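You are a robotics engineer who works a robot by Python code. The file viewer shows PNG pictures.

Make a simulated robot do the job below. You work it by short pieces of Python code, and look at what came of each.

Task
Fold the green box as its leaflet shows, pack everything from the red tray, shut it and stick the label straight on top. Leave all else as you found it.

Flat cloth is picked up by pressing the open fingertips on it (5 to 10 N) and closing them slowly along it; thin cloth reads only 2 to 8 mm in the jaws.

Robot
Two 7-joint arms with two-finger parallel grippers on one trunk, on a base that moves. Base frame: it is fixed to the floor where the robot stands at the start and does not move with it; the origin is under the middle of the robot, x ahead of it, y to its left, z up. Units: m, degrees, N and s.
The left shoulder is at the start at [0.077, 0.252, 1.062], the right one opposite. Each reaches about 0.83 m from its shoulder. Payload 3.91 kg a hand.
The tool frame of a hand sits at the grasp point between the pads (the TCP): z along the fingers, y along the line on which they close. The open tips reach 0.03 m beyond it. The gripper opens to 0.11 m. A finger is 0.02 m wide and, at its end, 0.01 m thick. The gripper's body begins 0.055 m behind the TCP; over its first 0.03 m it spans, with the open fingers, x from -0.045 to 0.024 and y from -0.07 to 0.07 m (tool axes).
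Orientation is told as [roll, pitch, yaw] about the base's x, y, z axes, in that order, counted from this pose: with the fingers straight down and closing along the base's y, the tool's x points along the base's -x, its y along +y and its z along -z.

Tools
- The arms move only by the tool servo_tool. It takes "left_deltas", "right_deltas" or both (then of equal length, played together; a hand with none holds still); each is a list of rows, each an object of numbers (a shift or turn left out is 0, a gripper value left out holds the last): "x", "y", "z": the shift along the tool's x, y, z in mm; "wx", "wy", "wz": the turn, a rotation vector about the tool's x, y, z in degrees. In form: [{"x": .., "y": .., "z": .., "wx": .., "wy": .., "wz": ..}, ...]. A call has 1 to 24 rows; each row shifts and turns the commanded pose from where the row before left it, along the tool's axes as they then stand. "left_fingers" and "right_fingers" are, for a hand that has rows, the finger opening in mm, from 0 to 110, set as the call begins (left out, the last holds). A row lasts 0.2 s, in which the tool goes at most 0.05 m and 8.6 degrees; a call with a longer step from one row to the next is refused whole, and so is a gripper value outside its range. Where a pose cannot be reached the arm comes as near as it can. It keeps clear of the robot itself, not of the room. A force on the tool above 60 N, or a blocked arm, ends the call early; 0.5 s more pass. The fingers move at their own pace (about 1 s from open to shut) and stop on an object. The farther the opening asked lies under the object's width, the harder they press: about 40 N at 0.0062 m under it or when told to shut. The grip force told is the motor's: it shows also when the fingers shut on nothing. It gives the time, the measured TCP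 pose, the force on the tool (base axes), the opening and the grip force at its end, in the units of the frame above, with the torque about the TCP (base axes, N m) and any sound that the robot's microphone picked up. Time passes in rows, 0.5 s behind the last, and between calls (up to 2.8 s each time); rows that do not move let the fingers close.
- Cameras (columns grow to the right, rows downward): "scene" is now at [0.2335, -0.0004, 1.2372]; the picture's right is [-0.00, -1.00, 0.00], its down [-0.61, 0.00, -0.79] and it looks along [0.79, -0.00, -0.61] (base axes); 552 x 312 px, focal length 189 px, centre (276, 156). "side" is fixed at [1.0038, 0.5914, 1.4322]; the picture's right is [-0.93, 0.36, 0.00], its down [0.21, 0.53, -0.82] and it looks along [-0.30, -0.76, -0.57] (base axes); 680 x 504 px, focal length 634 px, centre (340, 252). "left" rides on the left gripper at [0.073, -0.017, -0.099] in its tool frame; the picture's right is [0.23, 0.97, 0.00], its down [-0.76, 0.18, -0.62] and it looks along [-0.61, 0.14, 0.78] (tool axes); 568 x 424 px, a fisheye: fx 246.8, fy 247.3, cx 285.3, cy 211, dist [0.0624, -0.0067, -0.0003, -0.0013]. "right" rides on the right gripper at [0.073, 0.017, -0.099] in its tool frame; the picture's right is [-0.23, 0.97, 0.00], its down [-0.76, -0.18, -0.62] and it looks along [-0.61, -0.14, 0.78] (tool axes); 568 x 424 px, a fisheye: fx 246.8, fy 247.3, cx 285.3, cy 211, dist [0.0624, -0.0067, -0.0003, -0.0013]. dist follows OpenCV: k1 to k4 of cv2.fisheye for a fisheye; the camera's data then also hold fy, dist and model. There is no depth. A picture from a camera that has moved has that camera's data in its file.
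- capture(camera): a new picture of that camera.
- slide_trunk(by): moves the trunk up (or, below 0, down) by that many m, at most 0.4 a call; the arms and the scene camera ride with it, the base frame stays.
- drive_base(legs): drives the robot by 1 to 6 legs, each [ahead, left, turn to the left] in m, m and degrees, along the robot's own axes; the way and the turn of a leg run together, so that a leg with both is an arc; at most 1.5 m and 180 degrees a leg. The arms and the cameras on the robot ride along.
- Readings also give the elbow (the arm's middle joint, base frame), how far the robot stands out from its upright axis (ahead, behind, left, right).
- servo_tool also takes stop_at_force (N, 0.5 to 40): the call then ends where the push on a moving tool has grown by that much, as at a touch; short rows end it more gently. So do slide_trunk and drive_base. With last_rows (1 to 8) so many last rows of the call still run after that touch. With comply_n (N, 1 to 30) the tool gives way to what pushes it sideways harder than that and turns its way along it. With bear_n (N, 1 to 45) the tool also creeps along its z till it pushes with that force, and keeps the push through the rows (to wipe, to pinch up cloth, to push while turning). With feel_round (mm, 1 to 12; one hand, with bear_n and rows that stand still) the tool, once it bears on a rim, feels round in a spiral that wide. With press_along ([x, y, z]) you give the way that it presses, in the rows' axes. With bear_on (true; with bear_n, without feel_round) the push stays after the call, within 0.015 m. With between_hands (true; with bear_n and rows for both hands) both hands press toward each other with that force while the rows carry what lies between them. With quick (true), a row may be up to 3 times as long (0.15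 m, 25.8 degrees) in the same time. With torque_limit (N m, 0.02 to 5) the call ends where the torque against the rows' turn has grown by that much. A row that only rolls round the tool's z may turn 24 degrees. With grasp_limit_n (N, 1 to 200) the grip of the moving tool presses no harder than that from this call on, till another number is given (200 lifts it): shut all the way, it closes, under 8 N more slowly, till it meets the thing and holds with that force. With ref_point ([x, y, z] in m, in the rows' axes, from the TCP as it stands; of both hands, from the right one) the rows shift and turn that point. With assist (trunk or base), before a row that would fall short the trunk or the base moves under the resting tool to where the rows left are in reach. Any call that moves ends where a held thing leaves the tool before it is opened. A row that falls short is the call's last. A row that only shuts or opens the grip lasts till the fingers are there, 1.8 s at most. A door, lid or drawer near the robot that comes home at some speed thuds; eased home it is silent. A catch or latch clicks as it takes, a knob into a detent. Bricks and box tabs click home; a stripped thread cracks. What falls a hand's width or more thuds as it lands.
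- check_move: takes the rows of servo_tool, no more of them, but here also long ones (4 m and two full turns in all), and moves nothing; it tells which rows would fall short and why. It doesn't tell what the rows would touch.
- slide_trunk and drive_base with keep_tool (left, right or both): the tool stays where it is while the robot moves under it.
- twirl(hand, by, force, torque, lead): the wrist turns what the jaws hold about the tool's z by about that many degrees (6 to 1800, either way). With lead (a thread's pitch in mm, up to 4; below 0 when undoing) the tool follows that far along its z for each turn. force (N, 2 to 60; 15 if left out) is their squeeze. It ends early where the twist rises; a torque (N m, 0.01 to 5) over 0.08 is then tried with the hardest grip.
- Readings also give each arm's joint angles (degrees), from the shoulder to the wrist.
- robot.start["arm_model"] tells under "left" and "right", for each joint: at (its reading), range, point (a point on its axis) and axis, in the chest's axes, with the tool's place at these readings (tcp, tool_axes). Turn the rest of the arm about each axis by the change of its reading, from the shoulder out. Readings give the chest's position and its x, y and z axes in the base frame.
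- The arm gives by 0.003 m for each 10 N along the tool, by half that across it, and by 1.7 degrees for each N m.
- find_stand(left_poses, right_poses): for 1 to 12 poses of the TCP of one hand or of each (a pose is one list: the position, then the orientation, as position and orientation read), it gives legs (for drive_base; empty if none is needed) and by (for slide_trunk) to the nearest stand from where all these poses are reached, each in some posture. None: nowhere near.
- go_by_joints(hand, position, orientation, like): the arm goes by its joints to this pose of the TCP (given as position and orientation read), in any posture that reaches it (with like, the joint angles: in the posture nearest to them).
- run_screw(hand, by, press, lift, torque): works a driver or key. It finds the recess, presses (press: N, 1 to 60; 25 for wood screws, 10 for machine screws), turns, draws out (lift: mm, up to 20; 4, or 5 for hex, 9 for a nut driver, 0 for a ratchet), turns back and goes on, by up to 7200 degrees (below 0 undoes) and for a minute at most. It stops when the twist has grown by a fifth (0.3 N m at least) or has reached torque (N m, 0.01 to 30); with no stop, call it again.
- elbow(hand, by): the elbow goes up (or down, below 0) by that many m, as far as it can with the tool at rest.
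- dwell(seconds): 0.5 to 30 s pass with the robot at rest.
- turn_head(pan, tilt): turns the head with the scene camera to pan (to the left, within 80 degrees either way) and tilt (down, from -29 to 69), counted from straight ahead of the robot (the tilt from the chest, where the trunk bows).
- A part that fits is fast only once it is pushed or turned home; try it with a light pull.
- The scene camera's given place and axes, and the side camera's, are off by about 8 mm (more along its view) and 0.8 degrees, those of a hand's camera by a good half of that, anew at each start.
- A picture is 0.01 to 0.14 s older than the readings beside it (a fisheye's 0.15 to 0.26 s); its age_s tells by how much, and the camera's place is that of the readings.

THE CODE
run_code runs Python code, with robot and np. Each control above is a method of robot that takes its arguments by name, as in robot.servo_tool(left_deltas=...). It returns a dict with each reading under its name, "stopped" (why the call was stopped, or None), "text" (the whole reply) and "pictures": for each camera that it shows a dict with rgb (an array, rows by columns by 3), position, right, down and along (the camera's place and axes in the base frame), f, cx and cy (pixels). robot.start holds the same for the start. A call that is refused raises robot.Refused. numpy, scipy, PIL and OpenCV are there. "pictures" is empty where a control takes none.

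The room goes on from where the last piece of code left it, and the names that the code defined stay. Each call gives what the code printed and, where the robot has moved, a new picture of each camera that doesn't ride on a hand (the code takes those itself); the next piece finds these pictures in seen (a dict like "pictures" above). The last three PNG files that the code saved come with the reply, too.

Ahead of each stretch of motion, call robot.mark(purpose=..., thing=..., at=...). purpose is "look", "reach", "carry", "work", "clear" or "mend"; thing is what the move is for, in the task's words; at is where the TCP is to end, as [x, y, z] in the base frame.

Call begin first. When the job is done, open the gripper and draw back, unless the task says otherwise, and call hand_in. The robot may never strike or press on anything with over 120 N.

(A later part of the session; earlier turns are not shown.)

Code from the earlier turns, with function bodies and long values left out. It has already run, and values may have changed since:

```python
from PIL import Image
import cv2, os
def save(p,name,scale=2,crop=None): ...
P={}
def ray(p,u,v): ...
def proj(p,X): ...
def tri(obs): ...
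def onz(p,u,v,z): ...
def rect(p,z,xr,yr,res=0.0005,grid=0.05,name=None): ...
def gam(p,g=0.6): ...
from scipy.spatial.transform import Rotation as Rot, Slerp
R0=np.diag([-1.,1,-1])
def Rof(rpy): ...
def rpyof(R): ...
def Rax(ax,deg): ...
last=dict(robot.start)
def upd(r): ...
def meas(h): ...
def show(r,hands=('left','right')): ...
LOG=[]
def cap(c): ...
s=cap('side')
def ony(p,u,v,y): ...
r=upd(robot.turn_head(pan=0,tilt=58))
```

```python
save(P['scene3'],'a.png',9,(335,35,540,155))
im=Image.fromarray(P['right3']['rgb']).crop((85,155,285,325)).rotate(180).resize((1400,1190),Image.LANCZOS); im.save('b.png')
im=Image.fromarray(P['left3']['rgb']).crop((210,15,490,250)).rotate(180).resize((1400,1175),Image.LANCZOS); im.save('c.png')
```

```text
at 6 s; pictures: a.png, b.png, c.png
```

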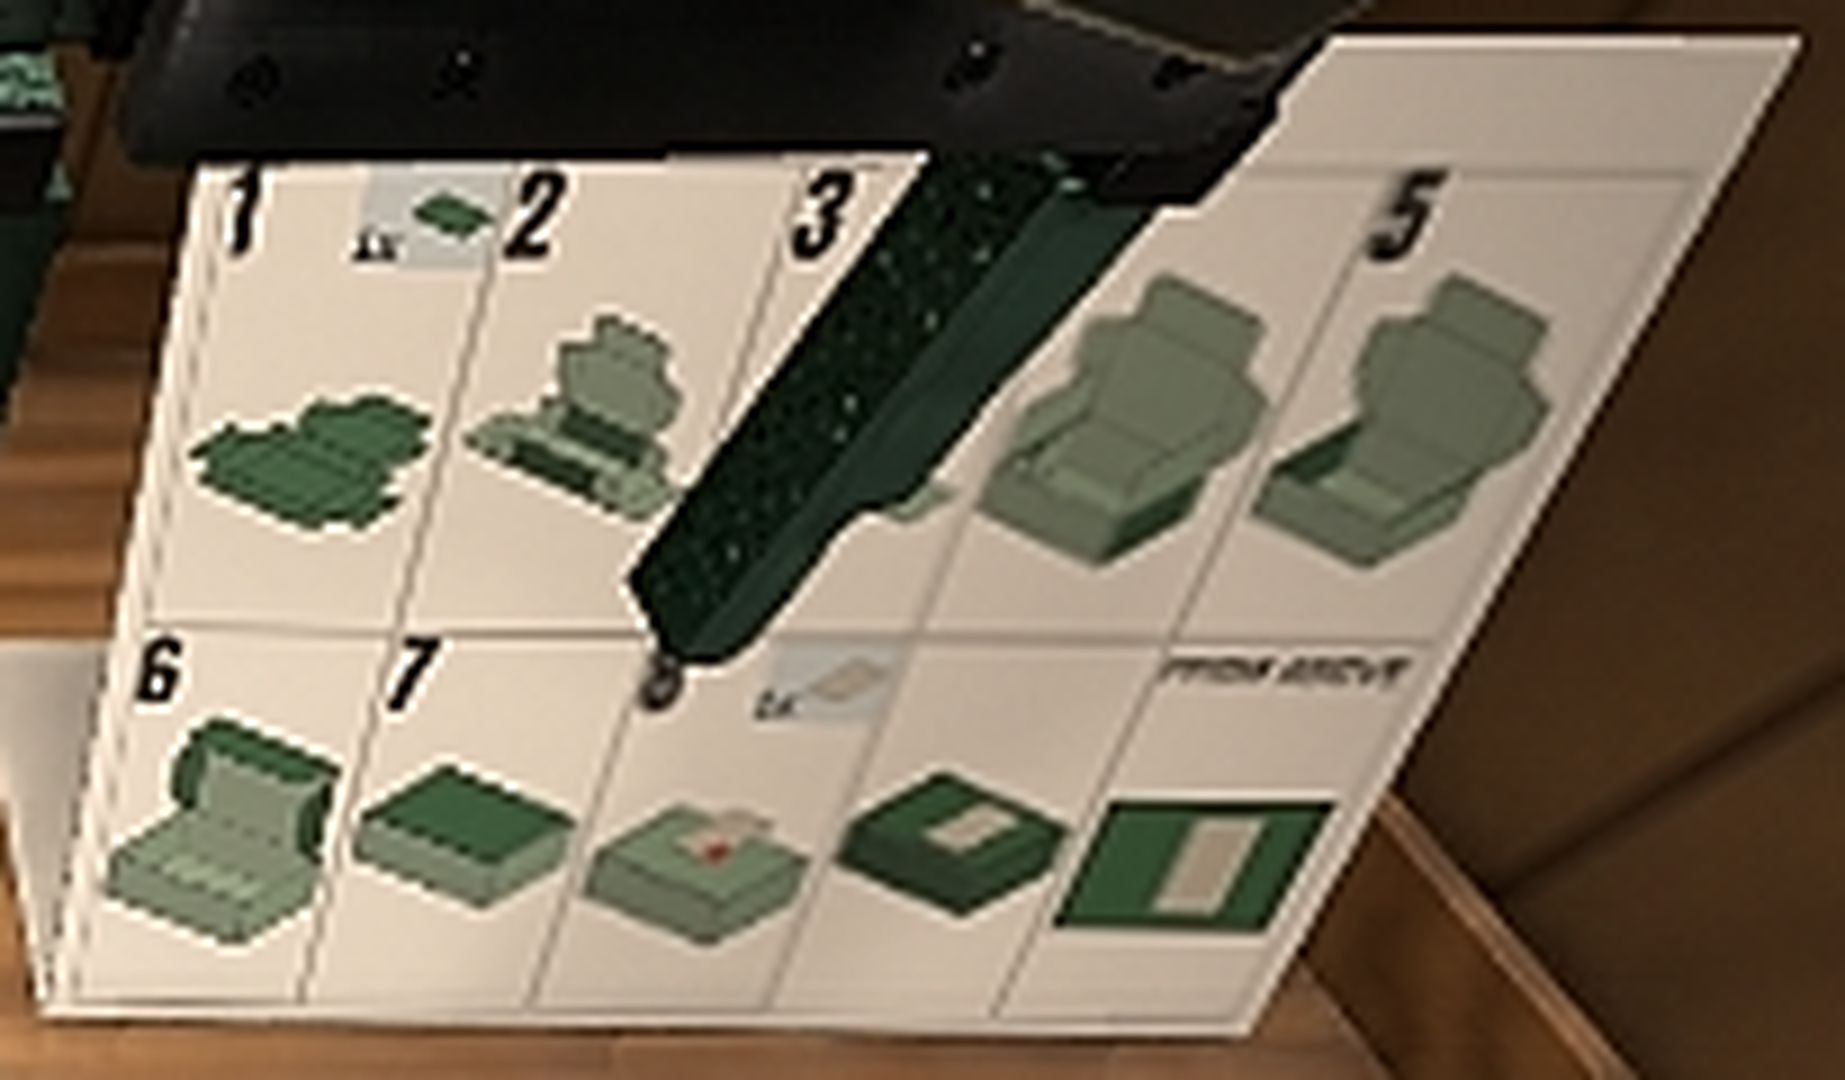

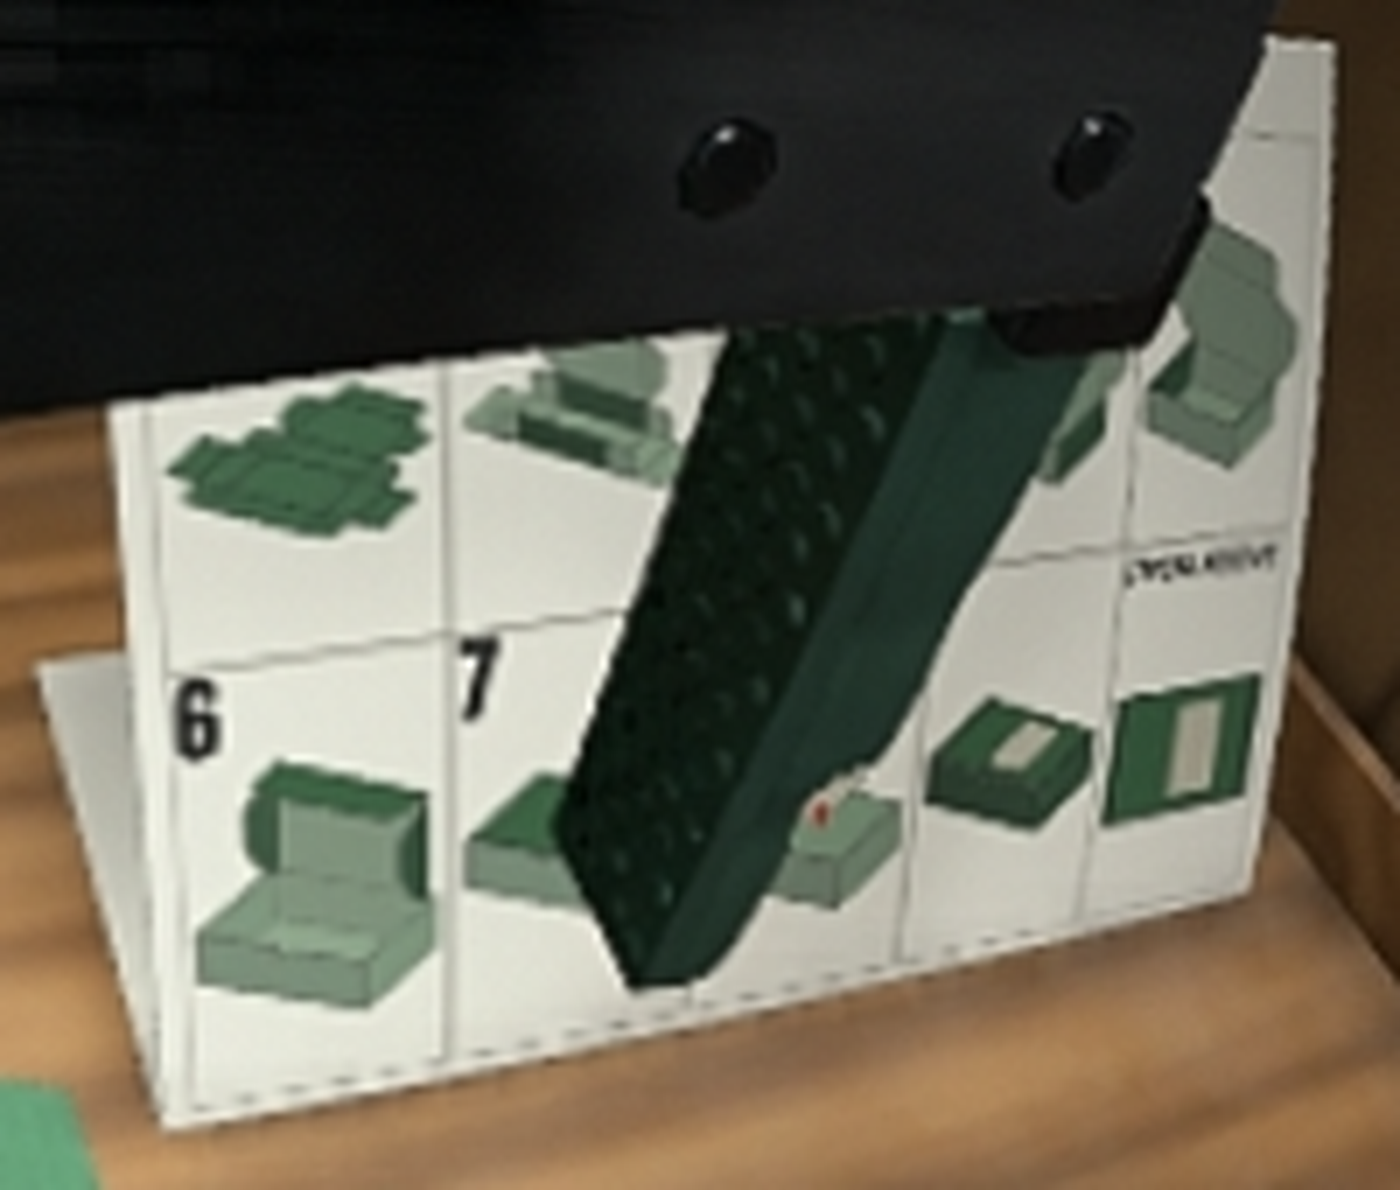

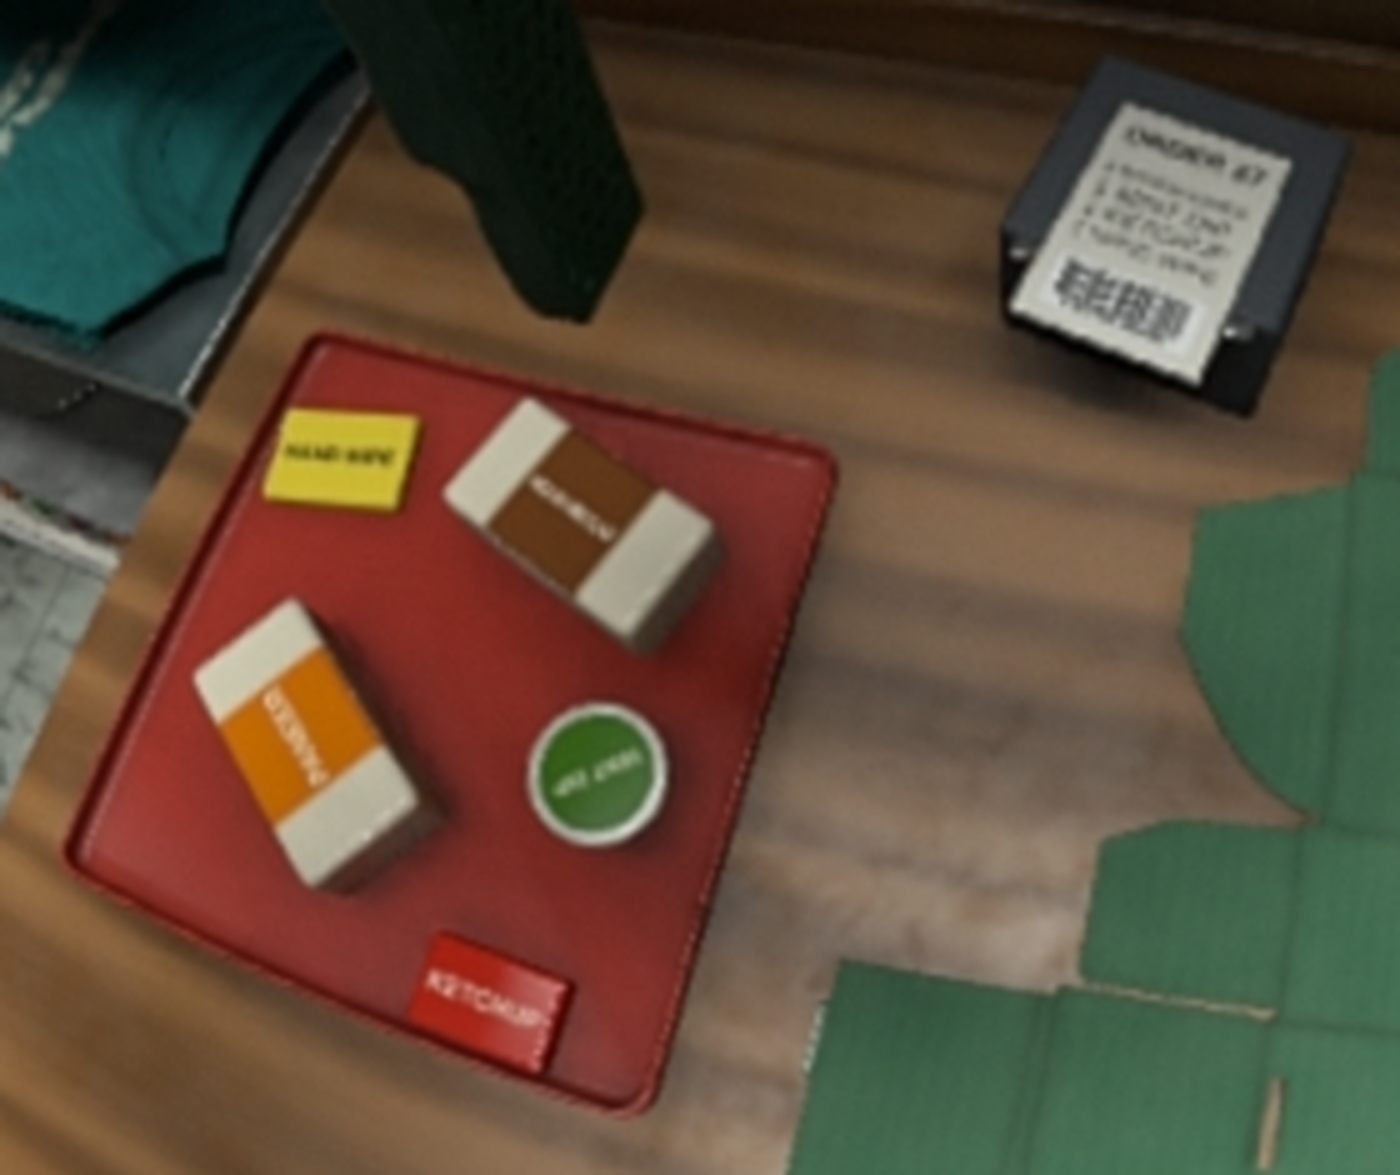

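```python
ZT=0.857
XR=(0.5,1.15);YR=(-0.35,0.35);RES=0.0005
def green(im):
    f=im.astype(np.float32)+3; return np.clip((f[...,1]-f[...,0])/(f[...,1]+f[...,0])*4+0.5,0,1)
ref=rect(P['side'],ZT,XR,YR,grid=0)
# features in the side top-view (col,row)
feat={'sLF':(438,833),'sLN':(443,995),'sRF':(889,817),'sRN':(896,977),'notch':(675,1188),'earFL':(298,1183),'earFR':(1050,1153),
 'inLN':(132,1066),'inRN':(1208,1026),'inRF':(1195,745),'earBL':(281,656),'earBR':(1033,630),'flapL':(304,380),'flapR':(990,356),'vL':(425,612),'vR':(885,598),'tuckR':(843,180),'cRF':(1037,740),'cLF':(285,762),'cLN':(296,1075),'tR':(856,303)}
gref=green(ref)
names=['side','scene','left','right','left2','right2','scene2','scene3','left3','right3']
OBS=[]
vis=[]
for n in names:
    p=P[n]; im=rect(p,ZT,XR,YR,grid=0); g=green(im); out=[]
    dark=(im.astype(int).sum(-1)<110)
    for k,(c,r_) in feat.items():
        w=26;s=60
        T=gref[r_-w:r_+w+1,c-w:c+w+1]
        r0=max(r_-w-s,0);c0=max(c-w-s,0)
        S=g[r0:r_+w+s+1,c0:c+w+s+1]
        m=cv2.matchTemplate(S,T,cv2.TM_CCOEFF_NORMED)
        _,mx,_,loc=cv2.minMaxLoc(m)
        cc=loc[0]+c0+w; rr=loc[1]+r0+w
        if mx>0.7 and dark[rr-w:rr+w,cc-w:cc+w].mean()<0.06:
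            X=np.array([XR[1]-rr*RES,YR[1]-cc*RES,ZT]); uv=proj(p,X)
            H,W=p['rgb'].shape[:2]
            if 3<uv[0]<W-3 and 3<uv[1]<H-3:
                OBS.append((n,k,uv)); out.append('%s(%d,%d,%.2f)'%(k,cc-c,rr-r_,mx))
    print(n,' '.join(out))
```

```text
side sLF(0,0,1.00) sLN(0,0,1.00) sRF(0,0,1.00) sRN(0,0,1.00) notch(0,0,1.00) earFL(0,0,1.00) earFR(0,0,1.00) inLN(0,0,1.00) inRN(0,0,1.00) inRF(39,-31,1.00) earBL(0,0,1.00) earBR(0,0,1.00) flapR(0,0,1.00) vL(0,0,1.00) vR(0,0,1.00) tuckR(0,0,1.00) cRF(50,-32,1.00) cLF(0,0,1.00) cLN(0,0,1.00) tR(0,0,1.00)
scene sLF(29,-4,0.75) sLN(30,-5,0.84) sRN(38,1,0.87) notch(34,-10,0.99) earFL(33,-4,0.99) inLN(33,-2,0.98) inRF(46,-27,0.97) earBL(29,-5,0.94) earBR(36,-26,0.96) flapL(23,-10,0.76) flapR(32,-34,0.95) vL(17,-9,0.77) vR(43,-26,0.74) tuckR(27,-31,0.94) cRF(39,-21,0.96) cLF(30,1,0.93) cLN(33,-2,0.98) tR(30,-22,0.95)
left sLF(32,-1,0.91) sLN(31,-3,0.97) sRF(31,-7,0.73) sRN(30,2,0.96) notch(28,-4,1.00) earFL(32,-6,0.99) earFR(28,-4,1.00) inLN(33,-7,0.99) inRN(-34,54,1.00) inRF(35,-2,0.98) earBR(34,-3,0.97) cRF(32,0,0.98) cLF(32,-4,0.96) cLN(33,-5,0.99)
right notch(54,17,0.99) earFL(60,15,0.97) earFR(50,13,0.99) inLN(34,59,0.88) cLN(60,22,0.96)
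left2 sLF(36,-10,0.86) sLN(36,-9,0.93) sRF(43,-12,0.91) sRN(42,-11,0.93) notch(36,-9,0.99) earFL(35,-11,0.99) earFR(42,-9,1.00) inLN(35,-12,0.98) inRN(46,-9,0.99) inRF(50,-13,0.98) earBL(37,-15,0.97) earBR(47,-15,0.98) vL(36,-14,0.95) cRF(44,-11,0.98) cLF(36,-12,0.96) cLN(37,-11,0.98)
right2 sRF(54,6,0.81) sRN(53,12,0.91) notch(51,3,0.99) earFL(53,3,0.98) earFR(52,3,1.00) inLN(56,5,0.97) inRN(55,4,0.99) inRF(57,1,0.98) cRF(53,3,0.98) cLN(53,6,0.98)
scene2 sLF(32,-7,0.72) sLN(34,-7,0.76) sRN(42,-4,0.82) notch(37,-12,0.97) earFL(37,-5,0.98) earFR(42,-17,0.99) inLN(36,-5,0.97) inRN(47,-23,0.98) inRF(48,-29,0.96) earBL(33,-8,0.94) earBR(38,-24,0.96) flapL(28,-15,0.74) flapR(35,-29,0.95) vL(32,-6,0.79) vR(43,-22,0.73) tuckR(31,-28,0.93) cLF(33,-2,0.93) cLN(36,-5,0.97) tR(32,-23,0.94)
scene3 sLF(29,-6,0.78) sLN(32,-5,0.86) sRF(37,-15,0.78) sRN(39,2,0.87) inRF(42,-21,0.99) earBL(30,-6,0.97) earBR(34,-21,0.99) flapL(24,-8,0.80) flapR(30,-22,0.98) vL(31,-7,0.92) vR(30,-17,0.91) tuckR(24,-20,0.97) cRF(34,-18,0.98) cLF(31,-3,0.96) tR(26,-20,0.98)
left3 sLF(28,-6,0.90) sRF(29,-10,0.92) inRF(30,-8,1.00) earBL(30,-8,0.98) earBR(30,-8,1.00) flapL(28,-8,0.81) flapR(31,-8,0.99) vL(31,-7,0.98) vR(30,-7,0.99) tuckR(49,-46,1.00) cRF(29,-7,0.99) cLF(30,-8,0.97) tR(31,-7,0.99)
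right3 sLF(50,1,0.92) sLN(49,-5,0.96) sRF(49,2,0.89) sRN(49,11,0.90) earFR(47,-1,1.00) inLN(53,-6,0.98) inRF(51,1,0.99) earBL(53,3,0.98) earBR(48,2,0.99) flapR(49,5,0.99) vL(51,5,0.98) vR(50,4,0.98) tuckR(49,9,0.98) cRF(48,2,0.99) cLF(53,2,0.98) cLN(51,-5,0.97) tR(50,7,0.99)
at 6 s; pictures: none, as the robot has not moved
```

```python
from scipy.optimize import least_squares
bad={('side','inRF'),('side','cRF'),('left','inRN'),('right','inLN'),('left3','tuckR')}
OB=[(P[n],k,uv) for n,k,uv in OBS if (n,k) not in bad and k not in('flapL',)]
for k in('inRF','cRF'):
    c,r_=feat[k]; OB.append((P['side'],k,proj(P['side'],[XR[1]-r_*RES,YR[1]-c*RES,ZT])))
# finger observations: (picture, hand, tool point, uv)
FO=[]
for (X,Y),t in [((333,253),(.01,-.055,.03)),((387,347),(-.01,-.055,.03)),((1060,103),(.01,.055,.03)),((1062,190),(-.01,.055,.03))]:
    FO.append((P['right'],'right',np.array(t),np.array([X/4+109.5,Y/4+119.5])))
for (X,Y),t in [((453,111),(.01,-.055,.03)),((450,215),(-.01,-.055,.03)),((1174,261),(.01,.055,.03)),((1127,355),(-.01,.055,.03))]:
    FO.append((P['left'],'left',np.array(t),np.array([X/4+79.5,Y/4+119.5])))
for (X,Y),h,t in [((327,557),'right',(-.01,-.055,.03)),((381,548),'right',(.01,-.055,.03)),((842,1311),'left',(-.01,-.055,.03)),((921,1291),'left',(.01,-.055,.03))]:
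    FO.append((P['side'],h,np.array(t),np.array([X/6+500,Y/6+20])))
CAL={c:np.zeros(6) for c in('side','scene','left','right')}
def corr(p,cal=None):
    d=(cal or CAL)[p['cam']]
    M=np.stack([p['right'],p['down'],p['along']],1)
    U,_,Vt=np.linalg.svd(M);M=U@Vt
    q=dict(p); M2=M@Rot.from_rotvec(d[3:]).as_matrix()
    q['position']=p['position']+M@d[:3]; q['right'],q['down'],q['along']=M2.T
    return q
keys=sorted({k for _,k,_ in OB}); cams=list(CAL)
def unpack(x):
    cal={c:x[6*i:6*i+6] for i,c in enumerate(cams)}
    z=x[24]; tip=x[25:27]; pts={k:np.array([x[27+2*i],x[28+2*i],z]) for i,k in enumerate(keys)}
    return cal,z,tip,pts
ZKNOWN=None
def res(x,verbose=False):
    cal,z,tip,pts=unpack(x); R=[]; cache={}
    def C(p):
        if id(p) not in cache: cache[id(p)]=corr(p,cal)
        return cache[id(p)]
    for p,k,uv in OB:
        e=(proj(C(p),pts[k])-uv); R+=list(e/0.6)
    for p,h,t,uv in FO:
        pp,RR,_=p['hands'][h]; t=t+np.array([np.sign(t[0])*tip[0],0,tip[1]])
        e=proj(C(p),pp+RR@t)-uv; R+=list(e/0.5)
        if verbose: print(p['cam'],h,t,e)
    for c in cams:
        s=1 if c in('side','scene') else 0.55
        R+=list(cal[c][:3]/(0.008*s))+list(cal[c][3:]/(np.radians(0.8)*s))
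    R+=list(tip/0.001)
    if ZKNOWN: R.append((z-ZKNOWN)/0.0005)
    return np.array(R)
x0=np.concatenate([np.zeros(24),[ZT,0,0]]+[[XR[1]-feat[k][1]*RES,YR[1]-feat[k][0]*RES-0.018] for k in keys])
sol=least_squares(res,x0,loss='soft_l1',x_scale=0.01)
cal,z,tip,pts=unpack(sol.x); res(sol.x,True)
print('z',z,'tip',tip,'rms',np.sqrt(np.mean(sol.fun**2)))
for c in cams: print(c,cal[c][:3]*1000,np.degrees(cal[c][3:]))
for k in keys: print(k,pts[k])
CAL=cal
```

```text
right right [ 0.0091 -0.055   0.0293] [ 0.845  -0.3545]
right right [-0.0091 -0.055   0.0293] [-1.2998 -1.0233]
right right [0.0091 0.055  0.0293] [-0.161   0.1605]
right right [-0.0091  0.055   0.0293] [0.0924 5.5952]
left left [ 0.0091 -0.055   0.0293] [ 0.3119 -0.1658]
left left [-0.0091 -0.055   0.0293] [0.0318 0.9664]
left left [0.0091 0.055  0.0293] [-0.4034  0.1118]
left left [-0.0091  0.055   0.0293] [-0.0318 -0.8003]
side right [-0.0091 -0.055   0.0293] [-0.6354 -0.3172]
side right [ 0.0091 -0.055   0.0293] [-0.0436 -0.4126]
side left [-0.0091 -0.055   0.0293] [0.153  0.0127]
side left [ 0.0091 -0.055   0.0293] [ 0.4831 -0.0113]
z 0.8510241357827482 tip [-0.0009 -0.0007] rms 0.9954790373804105
side [-0.8084  2.7887 13.2498] [ 0.4661 -0.4329 -0.1036]
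scene [4.077  3.1191 2.3844] [-0.3876 -0.265   0.6626]
left [-0.984  -0.4269  1.843 ] [ 0.6968  0.3286 -0.1208]
right [0.1215 0.1858 2.2905] [0.2087 0.7388 0.0214]
cLF [0.769 0.192 0.851]
cLN [0.6131 0.1857 0.851 ]
cRF [ 0.7817 -0.1869  0.851 ]
earBL [0.8223 0.1942 0.851 ]
earBR [ 0.8371 -0.1845  0.851 ]
earFL [0.5594 0.1845 0.851 ]
earFR [ 0.5752 -0.1949  0.851 ]
flapR [ 0.9743 -0.1619  0.851 ]
inLN [0.618  0.2682 0.851 ]
inRF [ 0.7798 -0.2678  0.851 ]
inRN [ 0.6389 -0.2752  0.851 ]
notch [ 0.5571 -0.0054  0.851 ]
sLF [0.7335 0.1152 0.851 ]
sLN [0.6531 0.1123 0.851 ]
sRF [ 0.7432 -0.1129  0.851 ]
sRN [ 0.66   -0.1175  0.851 ]
tR [ 1.0002 -0.0942  0.851 ]
tuckR [ 1.0621 -0.087   0.851 ]
vL [0.8443 0.1219 0.851 ]
vR [ 0.8525 -0.1105  0.851 ]
at 6 s; pictures: none, as the robot has not moved
```

```python
CMD={h:meas(h) for h in('left','right')}
def rows_from(start,poses):
    p,R=start; rows=[]
    for p2,R2 in poses:
        d=R.T@(np.asarray(p2)-p)*1000; w=np.degrees(Rot.from_matrix(R.T@R2).as_rotvec())
        rows.append(dict(x=float(d[0]),y=float(d[1]),z=float(d[2]),wx=float(w[0]),wy=float(w[1]),wz=float(w[2])))
        p,R=np.asarray(p2),R2
    return rows
def dense(start,way,smooth=0):
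    P_=[np.asarray(start[0],float)];Q=[Rot.from_matrix(start[1])]
    for p,R in way:
        p=np.asarray(p,float);q=Rot.from_matrix(R)
        L=max(np.linalg.norm(p-P_[-1])/0.002,np.degrees((Q[-1].inv()*q).magnitude())/0.35)
        n=max(int(np.ceil(L)),1); p0=P_[-1]; sl=Slerp([0,1],Rot.concatenate([Q[-1],q]))
        for t in np.arange(1,n+1)/n: P_.append(p0+(p-p0)*t);Q.append(sl(t))
    P_=np.array(P_); qq=np.array([q.as_quat() for q in Q])
    for i in range(1,len(qq)):
        if qq[i]@qq[i-1]<0: qq[i]*=-1
    if smooth:
        P2=P_.copy();q2=qq.copy();N=len(P_)
        for i in range(N):
            w=min(smooth,i,N-1-i); P2[i]=P_[i-w:i+w+1].mean(0); q2[i]=qq[i-w:i+w+1].mean(0)
        P_,qq=P2,q2
    return P_,Rot.from_quat(qq)
def timed(start,way,v=0.035,w=7.5,n=None,smooth=0,ease=True):
    P_,Q=dense(start,way,smooth)
    c=np.maximum(np.linalg.norm(np.diff(P_,axis=0),axis=1)/v,np.degrees((Q[:-1].inv()*Q[1:]).magnitude())/w)+1e-9
    s=np.concatenate([[0],np.cumsum(c)])
    def prof(n):
        wts=np.ones(n)
        if ease and n>=4: wts[0]=wts[-1]=0.5
        return wts
    m=max(1,int(np.ceil(s[-1])))
    while prof(m).sum()<s[-1]-1e-6: m+=1
    if n: m=max(n,m)
    ts=np.cumsum(prof(m)); ts=ts/ts[-1]*s[-1]; ts[-1]=s[-1]
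    sl=Slerp(s,Q)
    return [(np.array([np.interp(t,s,P_[:,k]) for k in range(3)]),sl(min(t,s[-1])).as_matrix()) for t in ts]
def plan(left=None,right=None,n=None,**kw):
    W={h:w for h,w in(('left',left),('right',right)) if w is not None}
    T={h:timed(CMD[h],W[h],n=n,**kw) for h in W}
    n=max(len(t) for t in T.values())
    return {h:timed(CMD[h],W[h],n=n,**kw) for h in W}
def check(left=None,right=None,**kw):
    a={}
    W={h:w for h,w in(('left',left),('right',right)) if w is not None}
    n=max(len(w) for w in W.values())
    for h,w in W.items(): a[h+'_deltas']=rows_from(CMD[h],list(w)+[w[-1]]*(n-len(w)))
    r=robot.check_move(**a); print(r['text']); return r
def run(T,lf=None,rf=None,quiet=False,**kw):
    n=len(next(iter(T.values()))); k=int(np.ceil(n/24)); cuts=np.linspace(0,n,k+1).round().astype(int)
    for a,b in zip(cuts[:-1],cuts[1:]):
        args={h+'_deltas':rows_from(CMD[h],T[h][a:b]) for h in T}
        if lf is not None and 'left' in T: args['left_fingers']=lf
        if rf is not None and 'right' in T: args['right_fingers']=rf
        r=upd(robot.servo_tool(**args,**kw))
        for h in T:
            CMD[h]=T[h][b-1]
            p,R=meas(h); e=p-CMD[h][0]; ea=np.degrees(Rot.from_matrix(R@CMD[h][1].T).as_rotvec())
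            if not quiet: print('  err',h,(e*1000).round(1),ea.round(1))
            if r['stopped'] or 'bear_n' in kw or 'comply_n' in kw or np.linalg.norm(e)>0.008: CMD[h]=(p,R)
        if r['stopped']: break
    show(r,tuple(T)); return r
def go(left=None,right=None,lf=None,rf=None,v=0.035,w=7.5,n=None,smooth=0,ease=True,**kw):
    return run(plan(left,right,n=n,v=v,w=w,smooth=smooth,ease=ease),lf,rf,**kw)
# box frame
BC=np.array([0.6975,-0.0008,0.851]); PSI=2.1
def B(u,v,w=0): return BC+Rax([0,0,1],PSI)@np.array([u,v,w],float)
def BR(roll=0,pitch=0,yaw=0): return Rax([0,0,1],PSI)@Rax([1,0,0],roll)@Rax([0,1,0],pitch)@Rax([0,0,1],yaw)@R0
def toB(X): return (np.asarray(X)-BC)@Rax([0,0,1],PSI)
def at(X,R,t=(0,0,0.03)): return (np.asarray(X)-R@np.array(t,float),R)
for k in keys: print(k,(toB(pts[k])*1000).round(1))
Lh=at(B(-0.01,0.075,0.02),BR())
RA=BR(0,-3,90)
print(RA)
tA=(0,0.055,0.03)
check(left=[Lh],right=[at(B(-0.153,-0.07,0.02),RA,tA)])
```

```text
cLF [ 78.5 190.    0. ]
cLN [-77.5 189.5   0. ]
cRF [  77.3 -189.1    0. ]
earBL [131.9 190.3   0. ]
earBR [ 132.8 -188.7    0. ]
earFL [-131.2  190.2    0. ]
earFR [-129.3 -189.5    0. ]
flapR [ 270.7 -171.1    0. ]
inLN [-69.5 271.7   0. ]
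inRF [  72.5 -269.9    0. ]
inRN [ -68.6 -272.1    0. ]
notch [-140.4    0.6    0. ]
sLF [ 40.2 114.6   0. ]
sLN [-40.2 114.6   0. ]
sRF [  41.6 -113.7    0. ]
sRN [ -41.7 -115.3    0. ]
tR [ 299.1 -104.4    0. ]
tuckR [361.2 -99.5   0. ]
vL [151.2 117.2   0. ]
vR [ 150.8 -115.3    0. ]
[[ 0.0366 -0.998   0.0523]
 [-0.9993 -0.0366  0.0019]
 [-0.     -0.0523 -0.9986]]
every row is in reach
at 6 s; pictures: scene, side
```

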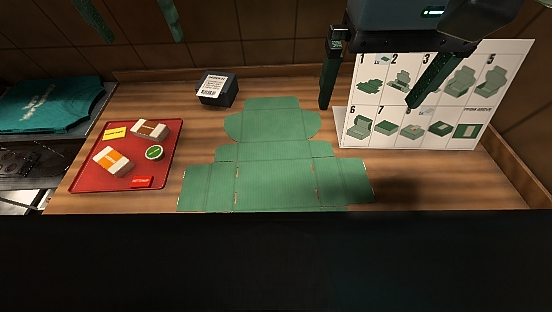

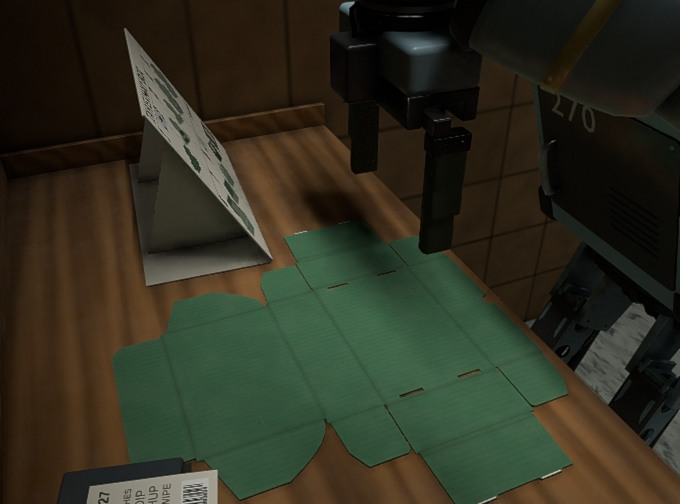

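```python
def rectB(p,w=0,ur=(-0.17,0.39),vr=(-0.3,0.3),res=0.0004,name=None,g=0.8,grid=0.02,plane='uv'):
    q=corr(p)
    us=np.arange(ur[1],ur[0],-res); vs=np.arange(vr[1],vr[0],-res)
    U,V=np.meshgrid(us,vs,indexing='ij'); W=np.full_like(U,w)
    L={'uv':[U,V,W],'wv':[W,V,U],'wu':[V,W,U]}[plane]
    X=np.stack(L,-1)@Rax([0,0,1],PSI).T+BC
    uv=proj(q,X); off=0.0 if p.get('model')=='fisheye' else 0.5
    im=cv2.remap(gam(p,g)['rgb'],(uv[...,0]-off).astype(np.float32),(uv[...,1]-off).astype(np.float32),cv2.INTER_CUBIC)
    im=np.ascontiguousarray(im)
    if grid:
        for x in np.arange(np.ceil(ur[0]/grid)*grid,ur[1],grid):
            r=int(round((ur[1]-x)/res)); cv2.putText(im,'%d'%round(x*1000),(2,r+4),0,0.4,(255,255,0),1)
            for y in np.arange(np.ceil(vr[0]/grid)*grid,vr[1],grid):
                c=int(round((vr[1]-y)/res)); cv2.drawMarker(im,(c,r),(255,255,0),0,3,1)
        for y in np.arange(np.ceil(vr[0]/grid)*grid,vr[1],grid):
            c=int(round((vr[1]-y)/res)); cv2.putText(im,'%d'%round(y*1000),(c-12,12),0,0.4,(255,255,0),1)
    if name: Image.fromarray(im).save(name)
    return im
a=rectB(P['side'],name='a.png'); b=rectB(P['right3'],name='b.png')
def prof(p,axis,fix,rng,w=0):
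    q=corr(p); t=np.arange(rng[0],rng[1],0.0002); out=[]
    off=0.0 if p.get('model')=='fisheye' else 0.5
    for f in np.linspace(fix[0],fix[1],30):
        X=np.array([B(a,f,w) if axis=='u' else B(f,a,w) for a in t]); uv=proj(q,X)-off
        out.append(cv2.remap(p['rgb'].astype(np.float32),uv[None,:,0].astype(np.float32),uv[None,:,1].astype(np.float32),cv2.INTER_LINEAR)[0])
    return t,np.mean(out,0)
from scipy.signal import find_peaks
from scipy.ndimage import gaussian_filter1d as gf
for n in('side','right3','left','left3'):
  for ax,fx,rg in [('u',(-0.09,-0.04),(-0.17,0.39)),('u',(0.04,0.09),(-0.17,0.39)),('v',(-0.02,0.02),(-0.3,0.3)),('v',(0.09,0.12),(-0.3,0.3)),('v',(0.215,0.25),(-0.3,0.3)),('v',(0.31,0.34),(-0.3,0.3))]:
    t,c=prof(P[n],ax,fx,rg); gr=(c[:,1]-c[:,0])/(c[:,1]+c[:,0]+1); m=gr>0.0
    e=t[1:][m[1:]!=m[:-1]]; L=c[:,1]/gf(c[:,1]+1,30); pk,_=find_peaks(-L,prominence=0.04)
    print(n,ax,fx,'edges',(e*1000).round(1),'creases',(t[pk][m[pk]]*1000).round(1))
```

```text
side u (-0.09, -0.04) edges [-148.4  366. ] creases [-75.8  77.2 149.8 299.2]
side u (0.04, 0.09) edges [-149.   365.8] creases [-76.   77.  149.2 298.8]
side v (-0.02, 0.02) edges [-270.8  272.4] creases [-193.2 -119.8  -20.2  121.   142.2  194.   200.8  245. ]
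side v (0.09, 0.12) edges [-188.6  191.2] creases [-162.8 -116.2  118.2  169.4]
side v (0.215, 0.25) edges [-171.2  175.4] creases [-107.4  110.6  144. ]
side v (0.31, 0.34) edges [-102.6  117.2] creases [ 40.8  48.2  99.6 114.4]
right3 u (-0.09, -0.04) edges [-169.2 -164.  -147.6  364.2] creases [-145.6  -74.4   78.   149.8  297.8]
right3 u (0.04, 0.09) edges [-144.4  364.2] creases [-74.6  77.8 134.6 149.8 185.8 221.6 249.6]
right3 v (-0.02, 0.02) edges [-270.2  273.4] creases [-192.  -119.  -102.8  121.8  194.6  201.8]
right3 v (0.09, 0.12) edges [-188.4  191.2] creases [-115.6  117.6]
right3 v (0.215, 0.25) edges [-236.4 -230.8 -225.8 -171.4  174.6] creases [-292.  -264.2 -238.2 -107.2   44.    51.4   58.8   68.4   91.4  136. ]
right3 v (0.31, 0.34) edges [-293.  -292.8 -274.2 -103.   220.6] creases [ 17.6  81.8  92.6 104.2 117.6 140.6]
left u (-0.09, -0.04) edges [-147.6] creases [-75.2  76.2  93.8 130.2 199.8 219.6]
left u (0.04, 0.09) edges [-147.6] creases [-127.   -90.   -65.   -23.6   76.   110.   309.8  330.8  352.6]
left v (-0.02, 0.02) edges [-265.4  272.4] creases [-194.2 -116.4   -0.4   32.6   44.6   50.2   59.2   67.2  121.8  194.6]
left v (0.09, 0.12) edges [-184.4  191.2] creases [-120.4  -97.4  -61.2  -46.   -34.2  -18.     4.6   26.6  119.2]
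left v (0.215, 0.25) edges [-296. -243. -202. -197.] creases [-226.4 -194.4  -86.2  -71.   110.6  127.6]
left v (0.31, 0.34) edges [-276.6  211.   212.4] creases [-269.4  -58.    82.6   95.2  120.   141.4  152.4  171.   187.2  201.4  218.8  231.6  248.2  262.4  276.6  287. ]
left3 u (-0.09, -0.04) edges [ -0.6 368.2 374.2] creases [ 77.8 149.4 297.8 351.8]
left3 u (0.04, 0.09) edges [ -2.  364.4] creases [ 76.6 148.8 287.6]
left3 v (-0.02, 0.02) edges [-296.6 -293.6 -268.   273. ] creases [-266.6 -192.  -118.6  121.6  194.8  270.2]
left3 v (0.09, 0.12) edges [-187.8  191.4] creases [-114.8  118.8  188.8]
left3 v (0.215, 0.25) edges [-170.6  175. ] creases [-106.4  110.8  173.6]
left3 v (0.31, 0.34) edges [-102.   107.2] creases [ 2.  50.6]
at 6 s; pictures: a.png, b.png
```

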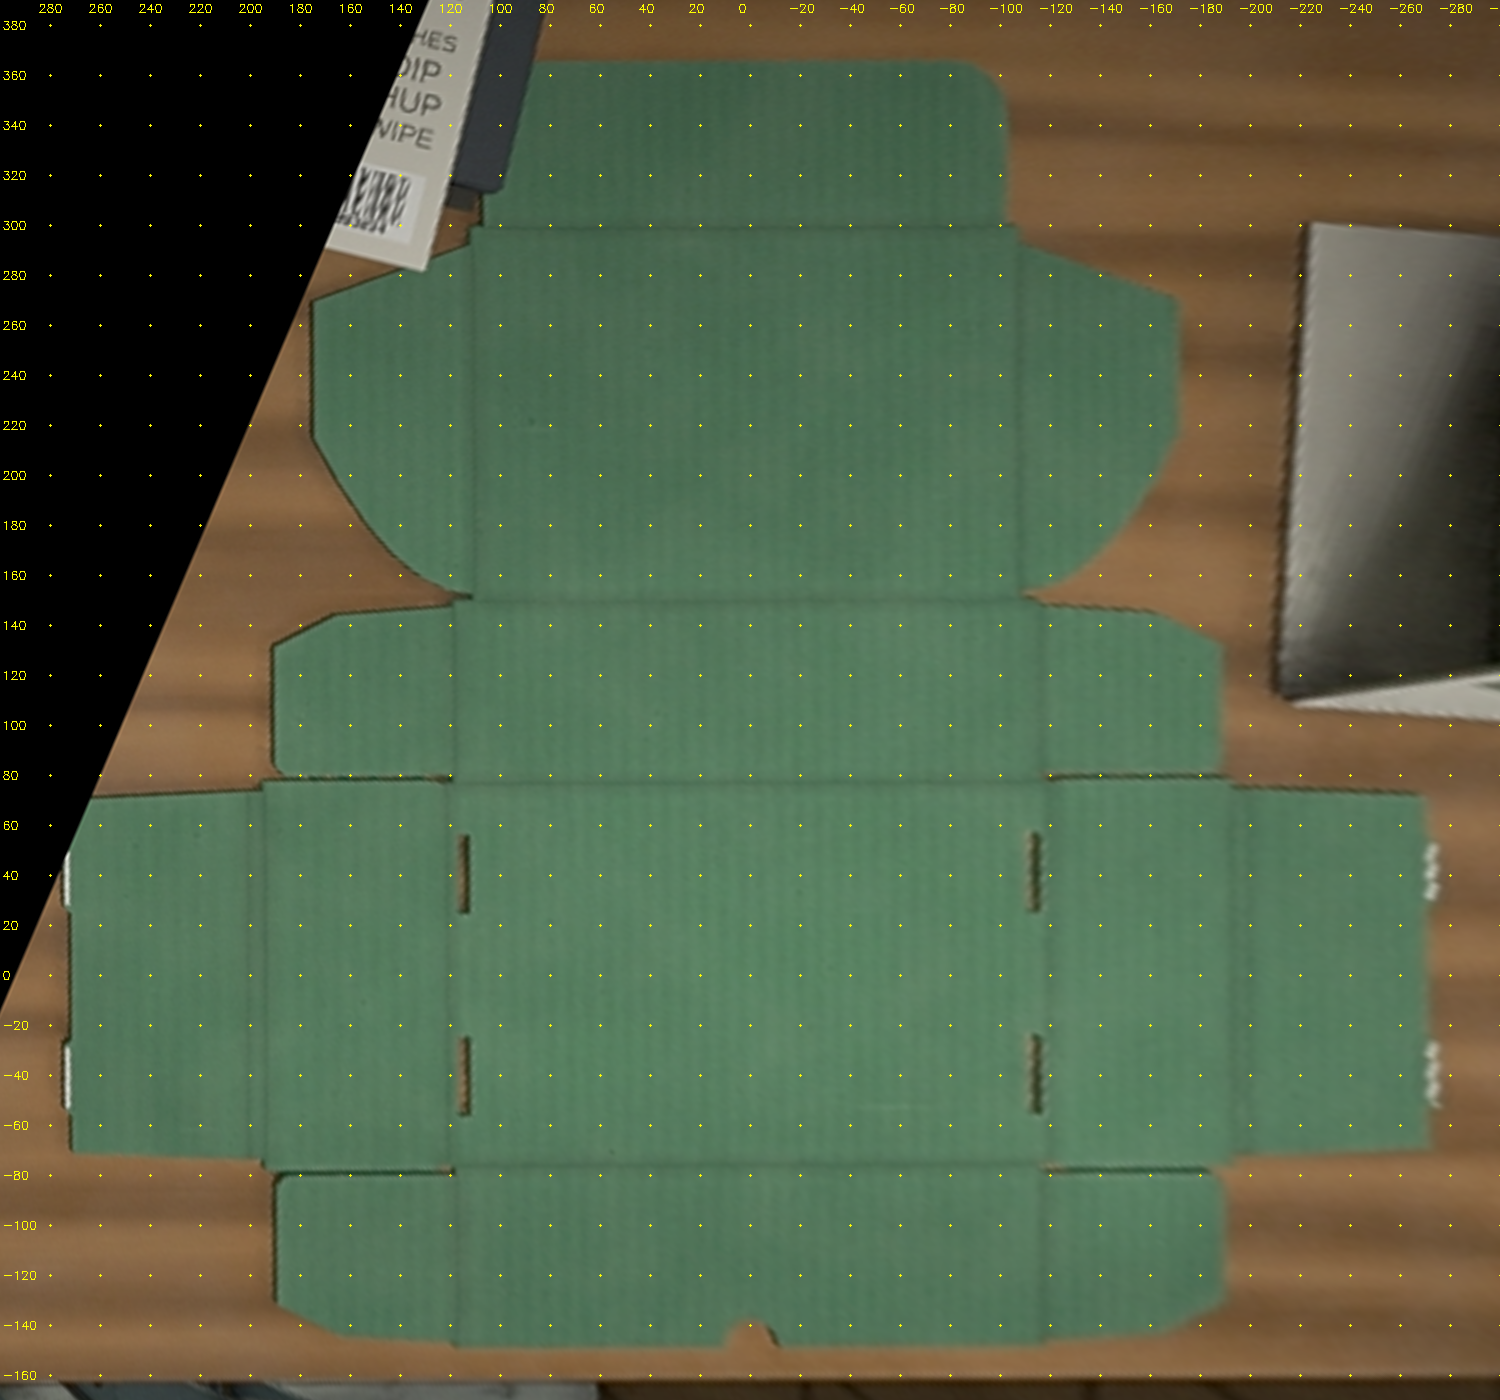

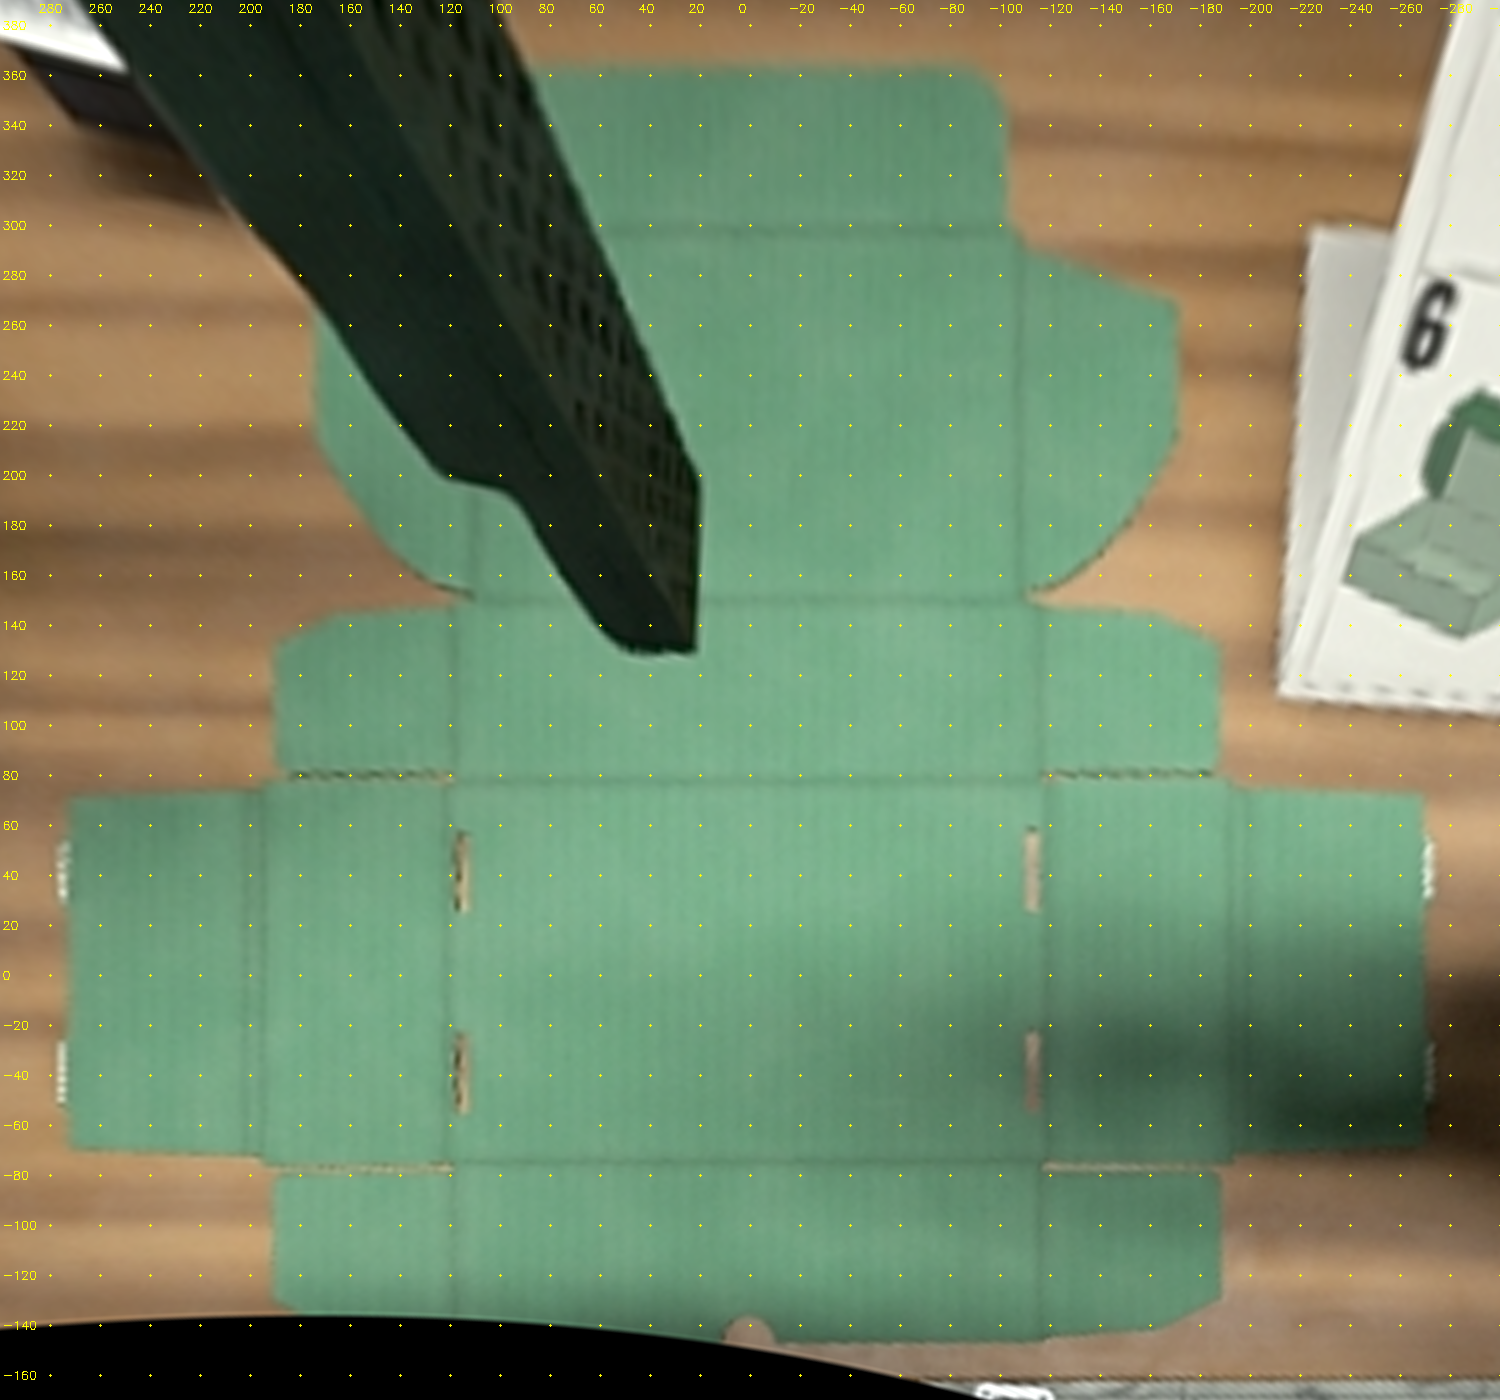

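```python
BC=B(0.0008,0.001,0)
Lh=at(B(-0.005,0.075,0.014),BR())
Rh=at(B(-0.153,-0.07,0.016),RA,tA)
robot.mark(purpose='reach',thing='green box: base and front wall',at=list(Rh[0]))
r=go(left=[Lh],right=[Rh],lf=40,rf=110,v=0.04)
for c in('left','right','scene','side'): P[c+'4']=cap(c)
save(P['left4'],'b.png',2);save(P['right4'],'c.png',2)
rectB(P['right4'],ur=(-0.18,0.1),vr=(-0.2,0.2),res=0.0003,name='a.png');
```

```text
err left [ 1.6  2.1 -0.7] [ 0.  -0.1 -0.3]
  err right [1.  1.1 0.1] [-0.1  0.2  0.1]
t 9.4 stopped: None
  left [0.6921, 0.0771, 0.8943] [0.0, -0.1, 1.8] F [0.7, -1.2, 0.8] T [0.0, -0.02, 0.01] open 0.0393 0.0 q [96.9, 27.3, -100.5, 117.0, -106.5, 80.9, -86.3] elb [0.6727, 0.3766, 1.1416]
  right [0.6022, -0.0723, 0.8999] [-2.8, 0.1, 92.2] F [0.1, 0.1, -0.1] T [-0.01, -0.01, -0.01] open 0.1099 0.0 q [95.0, 25.4, -103.7, 133.6, -114.9, 85.7, -161.3] elb [0.6747, -0.3683, 1.1282]
  >> left joints allow a turn about the tool's z of: [90.0, -270.0]
  >> right joints allow a turn about the tool's z of: [350.0, -20.0]
at 9 s; pictures: scene, side, b.png, c.png, a.png
```

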